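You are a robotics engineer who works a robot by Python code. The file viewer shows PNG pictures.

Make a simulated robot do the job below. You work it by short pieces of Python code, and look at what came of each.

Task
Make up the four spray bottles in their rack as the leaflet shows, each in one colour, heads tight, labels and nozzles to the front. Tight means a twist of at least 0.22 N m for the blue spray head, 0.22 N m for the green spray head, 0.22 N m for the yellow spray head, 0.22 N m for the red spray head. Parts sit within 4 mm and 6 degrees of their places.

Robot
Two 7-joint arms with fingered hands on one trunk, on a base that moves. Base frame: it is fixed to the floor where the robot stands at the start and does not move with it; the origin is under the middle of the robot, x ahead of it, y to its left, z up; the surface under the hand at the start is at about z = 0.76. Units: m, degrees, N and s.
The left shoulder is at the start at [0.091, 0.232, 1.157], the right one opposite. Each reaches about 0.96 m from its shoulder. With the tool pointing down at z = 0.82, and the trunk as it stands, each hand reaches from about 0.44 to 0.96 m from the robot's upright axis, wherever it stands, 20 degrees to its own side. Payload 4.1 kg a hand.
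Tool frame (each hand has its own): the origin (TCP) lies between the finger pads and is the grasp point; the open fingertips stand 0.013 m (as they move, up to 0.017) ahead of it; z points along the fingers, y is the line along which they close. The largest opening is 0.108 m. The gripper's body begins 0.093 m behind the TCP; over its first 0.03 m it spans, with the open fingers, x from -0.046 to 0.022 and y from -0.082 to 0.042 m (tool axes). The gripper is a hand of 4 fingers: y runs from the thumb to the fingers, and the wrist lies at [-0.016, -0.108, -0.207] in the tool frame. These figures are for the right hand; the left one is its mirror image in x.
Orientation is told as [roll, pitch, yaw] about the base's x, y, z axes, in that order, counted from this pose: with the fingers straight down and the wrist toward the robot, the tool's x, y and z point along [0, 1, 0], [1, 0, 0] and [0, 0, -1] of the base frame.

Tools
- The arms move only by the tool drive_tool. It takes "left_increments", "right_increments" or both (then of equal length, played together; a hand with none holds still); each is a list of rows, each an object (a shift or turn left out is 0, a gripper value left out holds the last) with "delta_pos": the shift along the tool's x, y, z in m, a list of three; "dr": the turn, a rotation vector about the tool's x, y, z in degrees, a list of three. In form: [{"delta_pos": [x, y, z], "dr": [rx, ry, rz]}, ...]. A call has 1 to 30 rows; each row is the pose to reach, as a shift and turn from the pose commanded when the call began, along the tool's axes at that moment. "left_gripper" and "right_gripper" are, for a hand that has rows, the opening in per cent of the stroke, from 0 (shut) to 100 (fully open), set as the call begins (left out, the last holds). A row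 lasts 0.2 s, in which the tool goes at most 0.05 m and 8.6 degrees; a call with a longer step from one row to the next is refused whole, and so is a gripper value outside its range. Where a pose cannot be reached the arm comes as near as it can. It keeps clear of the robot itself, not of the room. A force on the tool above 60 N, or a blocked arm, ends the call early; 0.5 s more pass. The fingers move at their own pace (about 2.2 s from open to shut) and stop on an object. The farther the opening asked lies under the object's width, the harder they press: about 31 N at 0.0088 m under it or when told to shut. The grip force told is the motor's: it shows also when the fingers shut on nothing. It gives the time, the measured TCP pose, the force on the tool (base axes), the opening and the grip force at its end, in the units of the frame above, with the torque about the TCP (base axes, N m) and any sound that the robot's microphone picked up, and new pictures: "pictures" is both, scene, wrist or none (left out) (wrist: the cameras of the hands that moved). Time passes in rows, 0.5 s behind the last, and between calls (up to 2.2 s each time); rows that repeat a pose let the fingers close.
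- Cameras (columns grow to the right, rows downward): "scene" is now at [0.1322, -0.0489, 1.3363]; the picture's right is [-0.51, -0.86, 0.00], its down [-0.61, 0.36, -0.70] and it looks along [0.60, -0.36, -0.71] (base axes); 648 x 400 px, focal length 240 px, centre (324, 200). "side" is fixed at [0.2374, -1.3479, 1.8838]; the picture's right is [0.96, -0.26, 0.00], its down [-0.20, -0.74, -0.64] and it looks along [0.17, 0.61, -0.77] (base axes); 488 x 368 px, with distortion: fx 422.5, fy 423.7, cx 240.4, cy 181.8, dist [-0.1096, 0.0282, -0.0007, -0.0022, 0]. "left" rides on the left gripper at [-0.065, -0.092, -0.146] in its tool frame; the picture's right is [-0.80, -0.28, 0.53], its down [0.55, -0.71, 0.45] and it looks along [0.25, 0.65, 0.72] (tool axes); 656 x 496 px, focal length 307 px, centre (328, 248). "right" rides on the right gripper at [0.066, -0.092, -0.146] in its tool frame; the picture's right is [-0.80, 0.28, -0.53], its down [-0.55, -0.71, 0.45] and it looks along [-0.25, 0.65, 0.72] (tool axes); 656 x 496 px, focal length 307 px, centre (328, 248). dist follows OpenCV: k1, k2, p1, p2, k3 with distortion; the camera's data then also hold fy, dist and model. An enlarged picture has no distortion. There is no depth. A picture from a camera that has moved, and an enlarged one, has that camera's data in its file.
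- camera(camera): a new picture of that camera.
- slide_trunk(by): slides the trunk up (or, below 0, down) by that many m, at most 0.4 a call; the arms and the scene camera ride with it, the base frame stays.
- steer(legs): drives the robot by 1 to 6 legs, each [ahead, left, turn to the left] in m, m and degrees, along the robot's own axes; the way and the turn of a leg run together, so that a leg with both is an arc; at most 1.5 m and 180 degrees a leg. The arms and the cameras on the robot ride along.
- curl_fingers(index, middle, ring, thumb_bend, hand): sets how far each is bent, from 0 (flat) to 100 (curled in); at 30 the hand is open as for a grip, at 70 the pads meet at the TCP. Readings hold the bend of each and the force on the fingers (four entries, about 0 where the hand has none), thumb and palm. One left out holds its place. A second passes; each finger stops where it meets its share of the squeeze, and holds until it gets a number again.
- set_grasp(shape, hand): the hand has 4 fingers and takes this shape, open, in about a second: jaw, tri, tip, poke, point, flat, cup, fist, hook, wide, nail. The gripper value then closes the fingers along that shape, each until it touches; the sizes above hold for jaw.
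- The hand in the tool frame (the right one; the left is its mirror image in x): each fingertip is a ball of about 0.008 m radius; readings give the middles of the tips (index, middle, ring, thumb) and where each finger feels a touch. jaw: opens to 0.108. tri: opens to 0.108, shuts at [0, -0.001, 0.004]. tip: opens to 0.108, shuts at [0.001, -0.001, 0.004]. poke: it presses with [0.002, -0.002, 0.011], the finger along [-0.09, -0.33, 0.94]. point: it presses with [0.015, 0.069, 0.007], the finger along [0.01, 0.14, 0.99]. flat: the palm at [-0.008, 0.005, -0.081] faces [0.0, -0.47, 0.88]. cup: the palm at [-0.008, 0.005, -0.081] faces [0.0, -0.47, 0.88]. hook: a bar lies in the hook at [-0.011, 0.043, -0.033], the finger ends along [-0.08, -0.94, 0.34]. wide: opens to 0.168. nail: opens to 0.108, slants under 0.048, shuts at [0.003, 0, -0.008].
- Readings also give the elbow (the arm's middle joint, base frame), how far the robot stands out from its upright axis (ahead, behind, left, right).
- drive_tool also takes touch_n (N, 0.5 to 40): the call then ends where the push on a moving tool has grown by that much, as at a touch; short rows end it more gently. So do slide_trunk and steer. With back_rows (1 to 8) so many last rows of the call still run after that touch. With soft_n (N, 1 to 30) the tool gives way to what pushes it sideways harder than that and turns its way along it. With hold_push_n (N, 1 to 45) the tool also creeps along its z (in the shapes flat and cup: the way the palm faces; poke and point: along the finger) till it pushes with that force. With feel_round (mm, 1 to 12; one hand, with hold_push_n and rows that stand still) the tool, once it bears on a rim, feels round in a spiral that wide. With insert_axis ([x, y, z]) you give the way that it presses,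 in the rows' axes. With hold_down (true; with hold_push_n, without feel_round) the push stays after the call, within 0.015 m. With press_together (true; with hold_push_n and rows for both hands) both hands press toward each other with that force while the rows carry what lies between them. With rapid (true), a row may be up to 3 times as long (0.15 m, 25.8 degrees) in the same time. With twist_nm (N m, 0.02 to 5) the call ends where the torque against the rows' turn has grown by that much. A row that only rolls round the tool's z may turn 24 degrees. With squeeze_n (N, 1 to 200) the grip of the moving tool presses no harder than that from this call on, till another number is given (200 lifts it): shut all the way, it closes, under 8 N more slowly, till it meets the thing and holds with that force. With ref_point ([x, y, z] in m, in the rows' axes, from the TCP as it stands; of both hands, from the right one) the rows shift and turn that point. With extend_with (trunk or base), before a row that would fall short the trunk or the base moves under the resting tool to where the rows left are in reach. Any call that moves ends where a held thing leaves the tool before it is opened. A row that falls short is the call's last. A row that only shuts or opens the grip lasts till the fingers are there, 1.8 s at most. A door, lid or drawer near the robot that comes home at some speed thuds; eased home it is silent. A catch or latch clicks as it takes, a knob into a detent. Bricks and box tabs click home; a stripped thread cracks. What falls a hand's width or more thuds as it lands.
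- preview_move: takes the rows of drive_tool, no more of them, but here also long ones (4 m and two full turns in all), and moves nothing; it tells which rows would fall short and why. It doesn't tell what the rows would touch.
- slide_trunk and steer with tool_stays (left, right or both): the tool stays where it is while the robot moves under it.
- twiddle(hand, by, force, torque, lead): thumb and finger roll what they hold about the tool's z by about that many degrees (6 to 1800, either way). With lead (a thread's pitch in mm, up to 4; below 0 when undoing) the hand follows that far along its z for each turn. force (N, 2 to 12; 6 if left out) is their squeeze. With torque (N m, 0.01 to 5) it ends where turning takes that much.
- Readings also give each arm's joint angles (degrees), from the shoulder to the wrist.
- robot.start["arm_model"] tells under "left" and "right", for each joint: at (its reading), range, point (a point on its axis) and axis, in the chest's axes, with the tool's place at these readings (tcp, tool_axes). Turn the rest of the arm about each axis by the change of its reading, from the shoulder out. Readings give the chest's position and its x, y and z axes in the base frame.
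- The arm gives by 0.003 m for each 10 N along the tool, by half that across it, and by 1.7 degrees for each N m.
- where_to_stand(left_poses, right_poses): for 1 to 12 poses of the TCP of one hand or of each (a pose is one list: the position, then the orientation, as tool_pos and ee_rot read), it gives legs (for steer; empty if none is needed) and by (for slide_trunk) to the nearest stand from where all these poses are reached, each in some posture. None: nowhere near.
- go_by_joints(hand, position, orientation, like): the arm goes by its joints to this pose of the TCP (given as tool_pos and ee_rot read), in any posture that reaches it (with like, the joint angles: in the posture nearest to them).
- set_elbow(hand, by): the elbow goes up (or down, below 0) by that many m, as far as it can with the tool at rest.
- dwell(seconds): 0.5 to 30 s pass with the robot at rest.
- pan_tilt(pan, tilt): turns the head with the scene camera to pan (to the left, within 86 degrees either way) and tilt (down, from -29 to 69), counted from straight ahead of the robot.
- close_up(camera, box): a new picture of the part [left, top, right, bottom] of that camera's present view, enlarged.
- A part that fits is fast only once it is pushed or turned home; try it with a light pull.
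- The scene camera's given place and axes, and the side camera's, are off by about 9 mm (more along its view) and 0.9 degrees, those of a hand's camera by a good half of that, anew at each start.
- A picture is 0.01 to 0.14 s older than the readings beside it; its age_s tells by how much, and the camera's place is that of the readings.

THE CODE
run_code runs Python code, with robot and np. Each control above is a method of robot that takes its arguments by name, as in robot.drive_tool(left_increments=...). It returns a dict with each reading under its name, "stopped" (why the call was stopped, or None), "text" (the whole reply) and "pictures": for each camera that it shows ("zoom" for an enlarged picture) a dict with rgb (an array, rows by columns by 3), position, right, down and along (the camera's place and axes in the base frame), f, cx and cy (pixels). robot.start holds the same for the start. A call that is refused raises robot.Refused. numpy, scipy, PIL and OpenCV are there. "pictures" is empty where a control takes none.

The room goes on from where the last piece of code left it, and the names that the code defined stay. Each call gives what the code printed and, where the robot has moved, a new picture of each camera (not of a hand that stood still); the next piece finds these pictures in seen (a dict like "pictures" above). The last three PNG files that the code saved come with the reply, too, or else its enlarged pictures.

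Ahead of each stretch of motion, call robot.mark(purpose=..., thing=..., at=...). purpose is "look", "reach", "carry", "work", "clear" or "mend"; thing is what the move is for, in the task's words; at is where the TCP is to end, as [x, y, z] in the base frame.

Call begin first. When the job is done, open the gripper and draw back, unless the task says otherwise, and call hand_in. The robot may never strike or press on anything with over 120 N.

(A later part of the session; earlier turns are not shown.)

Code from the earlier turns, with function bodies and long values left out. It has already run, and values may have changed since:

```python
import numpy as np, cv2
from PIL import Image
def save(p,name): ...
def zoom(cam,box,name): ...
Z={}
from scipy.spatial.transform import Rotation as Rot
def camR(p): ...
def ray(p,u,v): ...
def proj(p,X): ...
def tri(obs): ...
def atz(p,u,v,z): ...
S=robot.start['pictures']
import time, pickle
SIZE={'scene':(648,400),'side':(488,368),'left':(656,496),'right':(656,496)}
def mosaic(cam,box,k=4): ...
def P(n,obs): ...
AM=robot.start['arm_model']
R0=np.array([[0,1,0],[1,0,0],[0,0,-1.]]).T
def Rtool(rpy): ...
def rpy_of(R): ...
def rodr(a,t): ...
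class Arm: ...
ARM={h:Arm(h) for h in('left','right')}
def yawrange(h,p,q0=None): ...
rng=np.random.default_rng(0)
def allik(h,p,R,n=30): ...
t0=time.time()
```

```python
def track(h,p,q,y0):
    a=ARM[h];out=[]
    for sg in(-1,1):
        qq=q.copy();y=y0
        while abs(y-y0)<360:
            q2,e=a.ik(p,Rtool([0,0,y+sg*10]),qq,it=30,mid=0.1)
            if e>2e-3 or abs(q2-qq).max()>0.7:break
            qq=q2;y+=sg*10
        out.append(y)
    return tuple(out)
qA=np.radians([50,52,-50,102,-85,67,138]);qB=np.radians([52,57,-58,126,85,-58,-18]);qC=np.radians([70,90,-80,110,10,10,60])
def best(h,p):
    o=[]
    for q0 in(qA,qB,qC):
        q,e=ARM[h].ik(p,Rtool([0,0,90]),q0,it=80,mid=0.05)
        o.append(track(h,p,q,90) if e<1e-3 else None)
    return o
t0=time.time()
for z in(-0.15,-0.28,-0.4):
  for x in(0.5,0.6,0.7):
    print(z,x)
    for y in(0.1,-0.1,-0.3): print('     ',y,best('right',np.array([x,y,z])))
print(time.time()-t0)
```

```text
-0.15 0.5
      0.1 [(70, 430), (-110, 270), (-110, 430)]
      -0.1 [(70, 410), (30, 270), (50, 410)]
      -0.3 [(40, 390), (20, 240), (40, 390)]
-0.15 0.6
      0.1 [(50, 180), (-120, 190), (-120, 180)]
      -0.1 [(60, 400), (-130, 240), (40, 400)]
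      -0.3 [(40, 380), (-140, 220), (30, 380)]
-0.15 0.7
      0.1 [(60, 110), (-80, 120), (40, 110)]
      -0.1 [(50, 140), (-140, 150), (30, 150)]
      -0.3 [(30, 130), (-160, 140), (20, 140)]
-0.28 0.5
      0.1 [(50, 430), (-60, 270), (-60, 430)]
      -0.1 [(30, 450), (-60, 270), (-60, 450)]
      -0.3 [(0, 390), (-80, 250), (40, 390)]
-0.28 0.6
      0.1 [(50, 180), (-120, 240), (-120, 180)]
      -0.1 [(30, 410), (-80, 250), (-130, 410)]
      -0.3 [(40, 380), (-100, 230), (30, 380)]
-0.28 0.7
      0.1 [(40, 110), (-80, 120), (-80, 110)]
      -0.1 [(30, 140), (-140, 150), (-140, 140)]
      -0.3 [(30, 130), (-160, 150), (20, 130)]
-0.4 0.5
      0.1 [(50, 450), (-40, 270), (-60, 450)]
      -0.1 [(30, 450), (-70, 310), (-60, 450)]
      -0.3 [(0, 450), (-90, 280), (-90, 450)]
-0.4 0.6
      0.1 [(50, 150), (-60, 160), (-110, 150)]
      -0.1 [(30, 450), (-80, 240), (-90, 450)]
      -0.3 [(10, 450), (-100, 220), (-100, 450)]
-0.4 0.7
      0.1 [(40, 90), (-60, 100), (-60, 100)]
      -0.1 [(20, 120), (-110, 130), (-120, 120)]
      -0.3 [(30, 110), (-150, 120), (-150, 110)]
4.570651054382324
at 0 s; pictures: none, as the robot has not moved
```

```python
TH=np.radians(-13.5); C0=np.array([0.4056,-0.276,0])
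RT=Rot.from_euler('z',TH).as_matrix()
def t2b(p): return C0+RT@np.array(p,float)
def b2t(p): return RT.T@(np.array(p,float)-C0)
print('robot in table frame',b2t([0,0,0]))
# green & red cover, caps
Z['gc']=zoom('side',[325,205,406,266],'a.png')
Z['rc']=zoom('left',[340,420,450,496],'b.png')
Z['rc2']=zoom('scene',[185,225,293,292],'c.png')
def margin(h,q):
    a=ARM[h]; return np.degrees(np.minimum(q-a.lim[:,0],a.lim[:,1]-q)).min()
def evalpose(h,stand,pt,yaw,seeds):
    # stand: x',y',heading' ; chest z
    Rs=Rot.from_euler('z',stand[2],degrees=True).as_matrix()
    p=Rs.T@(np.array(pt)-np.array([stand[0],stand[1],stand[3]])); R=Rtool([0,0,yaw-stand[2]])
    o=[]
    for q0 in seeds:
        q,e=ARM[h].ik(p,R,q0,it=80,mid=0.1)
        o.append(round(margin(h,q)) if e<1e-3 else -1)
    return o
poses={'bot_b':([0.432,-0.281,0.94],20),'bot_y':([0.248,0.03,0.94],45),'bot_r':([0.124,-0.199,0.94],45),'pk_b':([0,0.182,0.94],45),'pk_b_hi':([0,0.182,1.03],45),'pk_r':([0,-0.182,0.94],45),
 'head_b':([-0.007,-0.412,0.825],90),'head_b270':([-0.007,-0.412,0.825],250),'head_g':([0.145,-0.412,0.825],90),'cov_y':([0.006,-0.597,0.775],10),'cov_b':([0.1,-0.585,0.775],130),'cov_g':([0.467,-0.385,0.775],-45),'cov_g2':([0.467,-0.385,0.775],45),'cap_y':([0.06,-0.33,0.78],-90),'cap_y2':([0.06,-0.33,0.78],260),'cap_b':([0.24,-0.43,0.78],90)}
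for stand in([-0.459,0.174,13.5,1.33],[-0.5,0.0,0,1.33],[-0.5,0.0,0,1.2],[-0.46,0.0,0,1.25],[-0.46,-0.1,0,1.25]):
    print(stand,{k:evalpose('right',stand,*v,(qA,qB,qC)) for k,v in poses.items()})
```

```text
robot in table frame [-0.4588  0.1737  0.    ]
[-0.459, 0.174, 13.5, 1.33] {'bot_b': [-1, -1, -1], 'bot_y': [5, 41, 28], 'bot_r': [43, 30, 38], 'pk_b': [4, 8, 8], 'pk_b_hi': [2, 1, 2], 'pk_r': [31, 19, 24], 'head_b': [40, 23, 44], 'head_b270': [44, -1, 43], 'head_g': [-1, -1, -1], 'cov_y': [18, 18, 18], 'cov_b': [-1, -1, -1], 'cov_g': [-1, -1, -1], 'cov_g2': [-1, -1, -1], 'cap_y': [34, -1, 20], 'cap_y2': [39, -1, 14], 'cap_b': [-1, -1, -1]}
[-0.5, 0.0, 0, 1.33] {'bot_b': [-1, -1, -1], 'bot_y': [6, 44, 14], 'bot_r': [6, 35, 26], 'pk_b': [-1, 33, 39], 'pk_b_hi': [-1, 33, 31], 'pk_r': [5, 15, 18], 'head_b': [49, 51, 36], 'head_b270': [24, 1, 3], 'head_g': [7, 40, 20], 'cov_y': [49, 61, 67], 'cov_b': [-1, -1, -1], 'cov_g': [-1, -1, -1], 'cov_g2': [-1, -1, -1], 'cap_y': [32, -1, 8], 'cap_y2': [30, -1, 5], 'cap_b': [-1, -1, -1]}
[-0.5, 0.0, 0, 1.2] {'bot_b': [-1, -1, -1], 'bot_y': [2, 50, 2], 'bot_r': [1, 27, 7], 'pk_b': [-1, 31, 29], 'pk_b_hi': [-1, 28, 26], 'pk_r': [3, 4, 8], 'head_b': [45, 41, 32], 'head_b270': [16, -1, -1], 'head_g': [31, 38, 30], 'cov_y': [32, 44, 49], 'cov_b': [-1, -1, -1], 'cov_g': [-1, -1, -1], 'cov_g2': [-1, -1, -1], 'cap_y': [23, -1, 3], 'cap_y2': [20, -1, 2], 'cap_b': [-1, -1, -1]}
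[-0.46, 0.0, 0, 1.25] {'bot_b': [-1, 27, -1], 'bot_y': [2, 51, 19], 'bot_r': [2, 22, 17], 'pk_b': [-1, 29, 27], 'pk_b_hi': [-1, 23, 22], 'pk_r': [4, 1, 5], 'head_b': [50, 38, 34], 'head_b270': [18, 1, 3], 'head_g': [37, 44, 31], 'cov_y': [40, 46, 51], 'cov_b': [-1, -1, -1], 'cov_g': [-1, -1, -1], 'cov_g2': [-1, -1, -1], 'cap_y': [23, 1, 3], 'cap_y2': [20, 1, 3], 'cap_b': [-1, -1, -1]}
[-0.46, -0.1, 0, 1.25] {'bot_b': [-1, 36, 7], 'bot_y': [1, 39, 21], 'bot_r': [2, 23, 26], 'pk_b': [-1, 21, 29], 'pk_b_hi': [-1, 24, 33], 'pk_r': [2, 3, 5], 'head_b': [50, 27, 29], 'head_b270': [13, 6, 2], 'head_g': [44, 52, 29], 'cov_y': [2, 35, 38], 'cov_b': [16, 20, 26], 'cov_g': [-1, -1, -1], 'cov_g2': [-1, -1, -1], 'cap_y': [19, 1, 3], 'cap_y2': [17, 1, 2], 'cap_b': [-1, 37, 10]}
at 0 s; pictures: a.png, b.png, c.png
```

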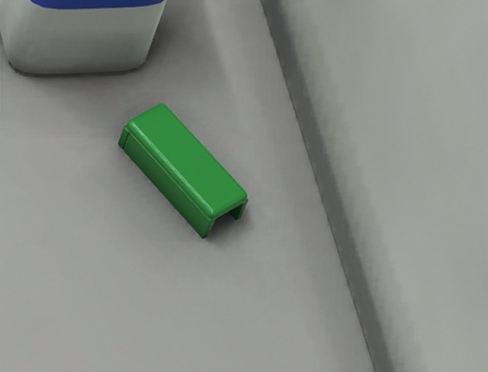

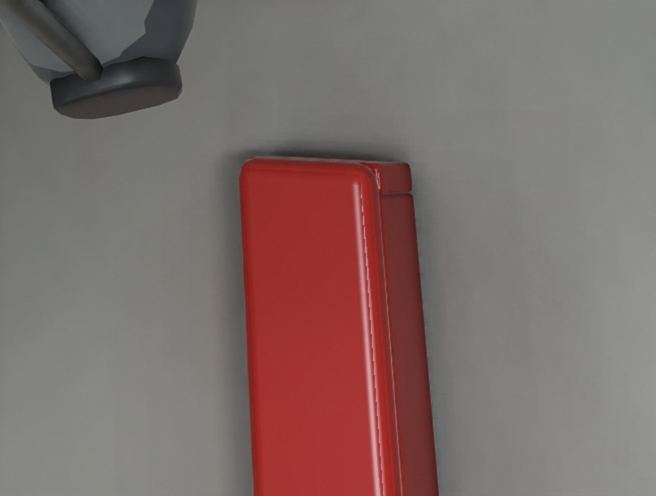

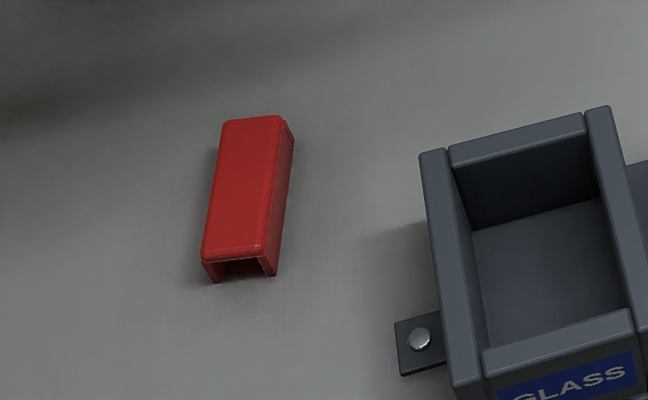

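```python
import os
def stitch(cam,box=None,k=4):
    W,H=SIZE[cam]; box=box or [0,0,W,H]
    box=[max(0,box[0]),max(0,box[1]),min(W,box[2]),min(H,box[3])]
    tiles=mosaic(cam,box,k)
    f=float(np.mean([t['f'] for t in tiles]))
    ex=np.array([[(0-t['cx'])/t['f'],(0-t['cy'])/t['f'],(t['rgb'].shape[1]-t['cx'])/t['f'],(t['rgb'].shape[0]-t['cy'])/t['f']] for t in tiles])
    cx,cy=-ex[:,0].min()*f,-ex[:,1].min()*f
    Wb,Hb=int(ex[:,2].max()*f+cx),int(ex[:,3].max()*f+cy)
    acc=np.zeros((Hb,Wb,3),np.float32);wt=np.zeros((Hb,Wb),np.float32)
    for t in tiles:
        s=f/t['f'];h,w=t['rgb'].shape[:2]
        M=np.array([[s,0,cx-s*t['cx']+0.5*s-0.5],[0,s,cy-s*t['cy']+0.5*s-0.5]])
        wy=np.minimum(np.arange(h)+1,h-np.arange(h))[:,None];wx=np.minimum(np.arange(w)+1,w-np.arange(w))[None]
        m=np.clip(np.minimum(wy,wx)-1,0,20).astype(np.float32)
        mm=cv2.warpAffine(m,M,(Wb,Hb));im=cv2.warpAffine(np.asarray(t['rgb']).astype(np.float32),M,(Wb,Hb),flags=cv2.INTER_CUBIC,borderMode=cv2.BORDER_REPLICATE)
        acc+=im*mm[...,None];wt+=mm
    out={k_:tiles[0][k_] for k_ in('position','right','down','along')}
    out.update(rgb=np.clip(acc/np.maximum(wt,1e-6)[...,None],0,255).astype(np.uint8),f=f,cx=cx,cy=cy,cam=cam)
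    return out
V={}
t0=time.time()
V['scene0']=stitch('scene',[140,80,560,330],6)
V['side0']=stitch('side',[150,20,390,340],6)
V['left0']=stitch('left',[200,0,656,496],3)
V['right0']=stitch('right',[0,0,480,496],3)
print(time.time()-t0,{k:v['rgb'].shape for k,v in V.items()})
pickle.dump(V,open('V0.pkl','wb'))
def show(p,name,box=None,scale=None,maxw=1400):
    im=p['rgb'] if isinstance(p,dict) else p
    if box is not None: im=im[box[1]:box[3],box[0]:box[2]]
    s=scale or min(1,maxw/max(im.shape[:2]))
    Image.fromarray(cv2.resize(im,None,fx=s,fy=s,interpolation=cv2.INTER_AREA if s<1 else cv2.INTER_CUBIC)).save(name)
show(V['scene0'],'a.png',maxw=1600);show(V['side0'],'b.png')
```

```text
32.326133489608765 {'scene0': (1498, 2520, 3), 'side0': (1936, 1450, 3), 'left0': (1488, 1368, 3), 'right0': (1488, 1440, 3)}
at 0 s; pictures: a.png, b.png
```

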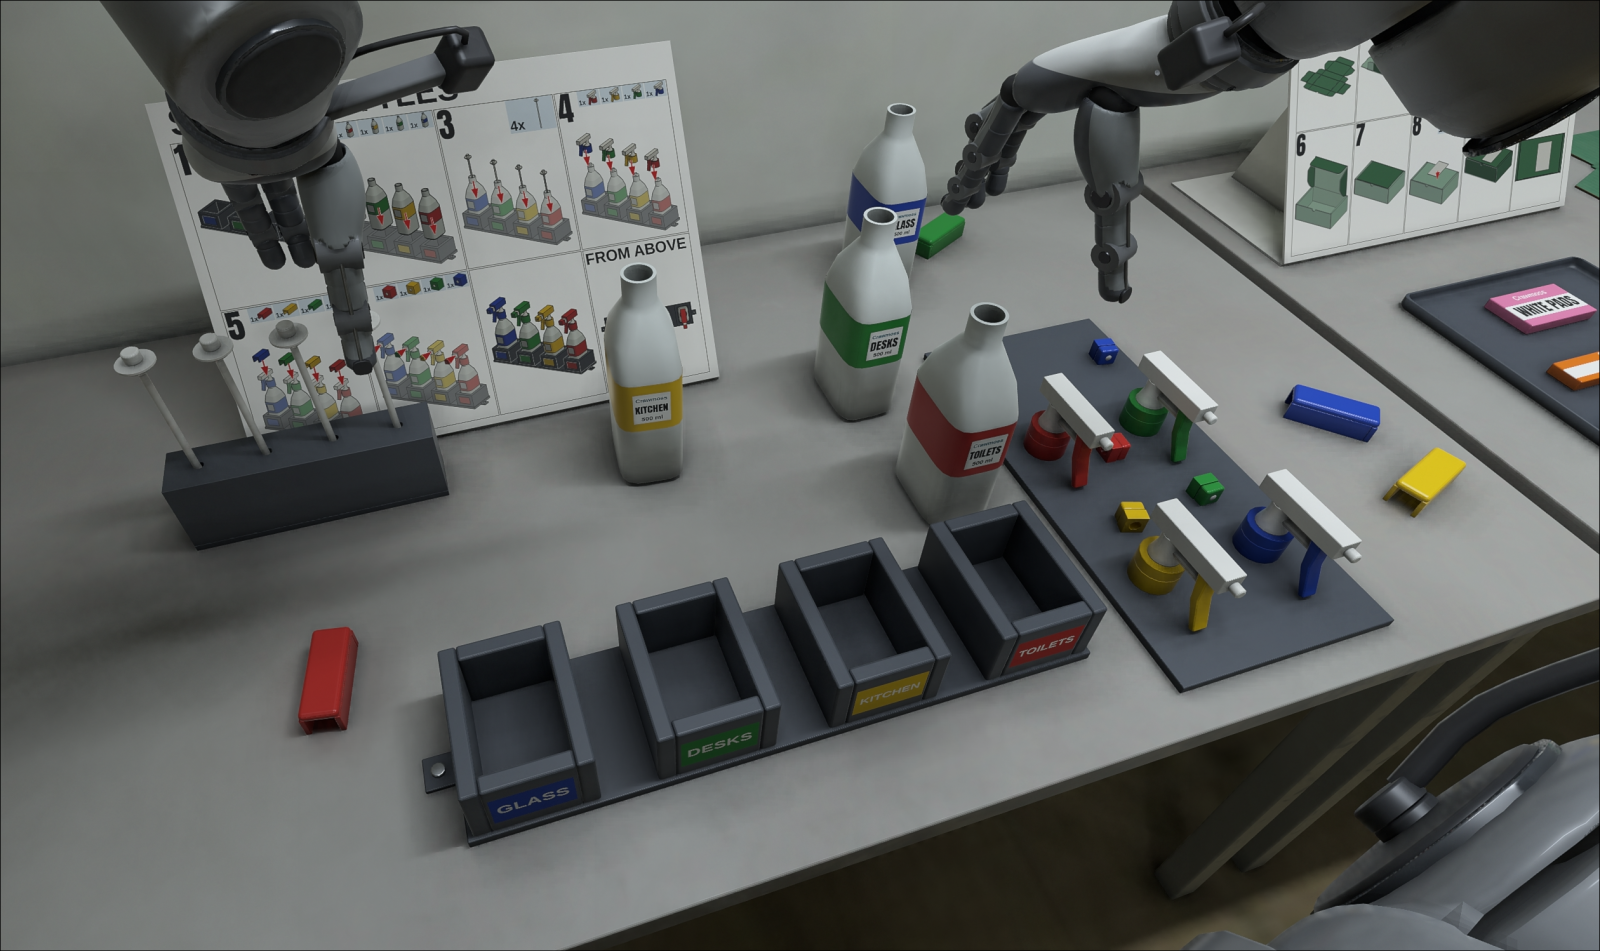

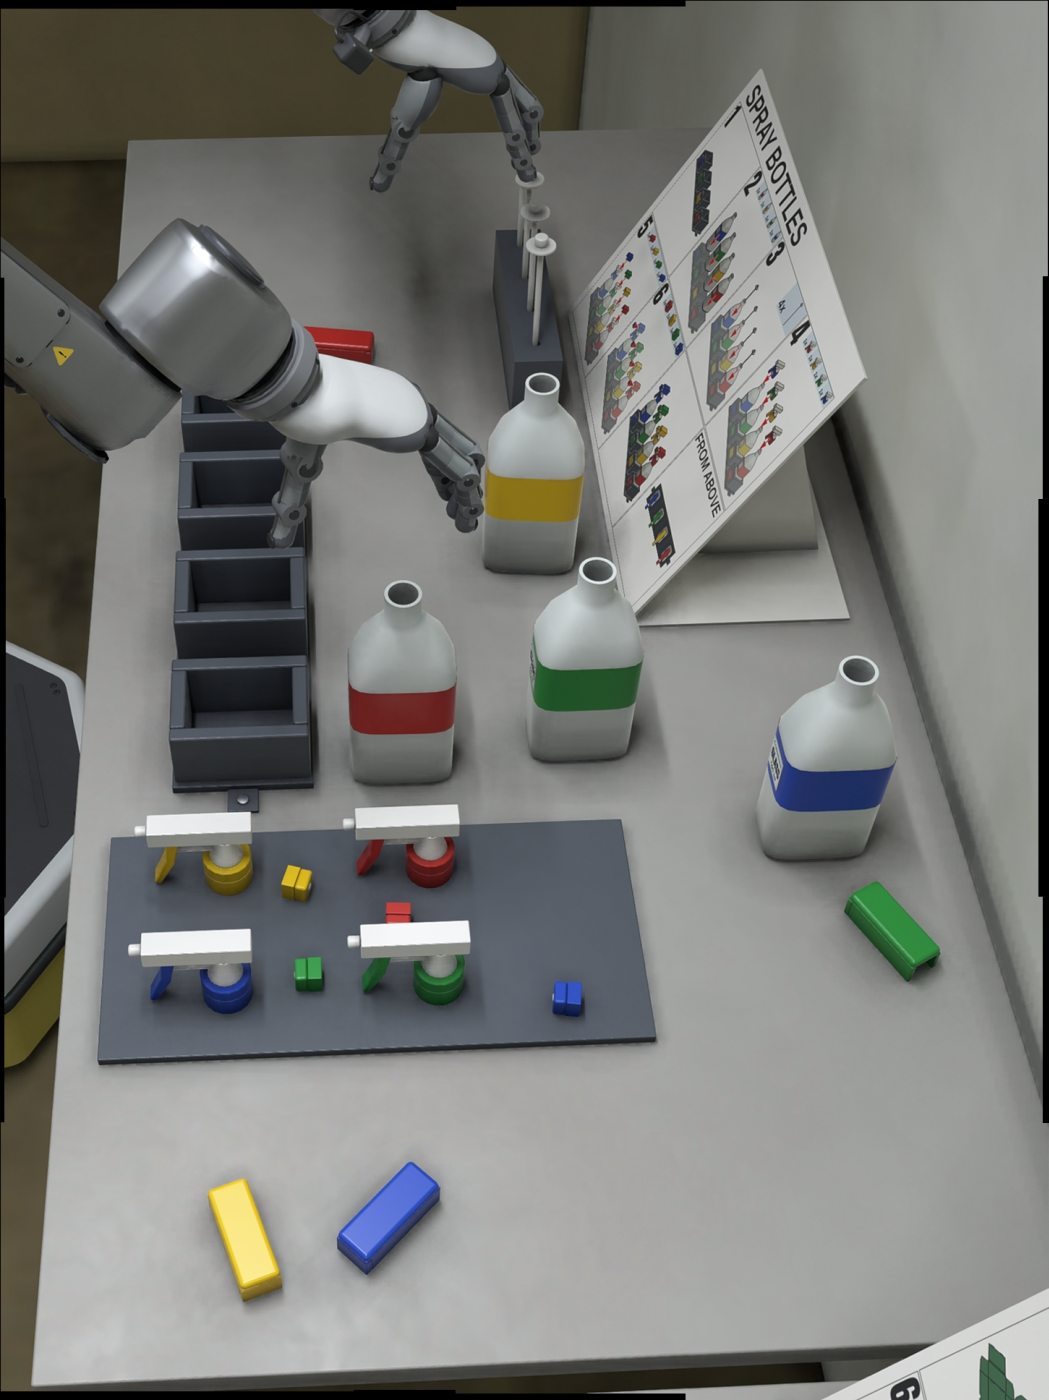

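```python
show(V['left0'],'a.png',scale=1);show(V['right0'],'b.png',scale=1)
```

```text
at 0 s; pictures: a.png, b.png
```

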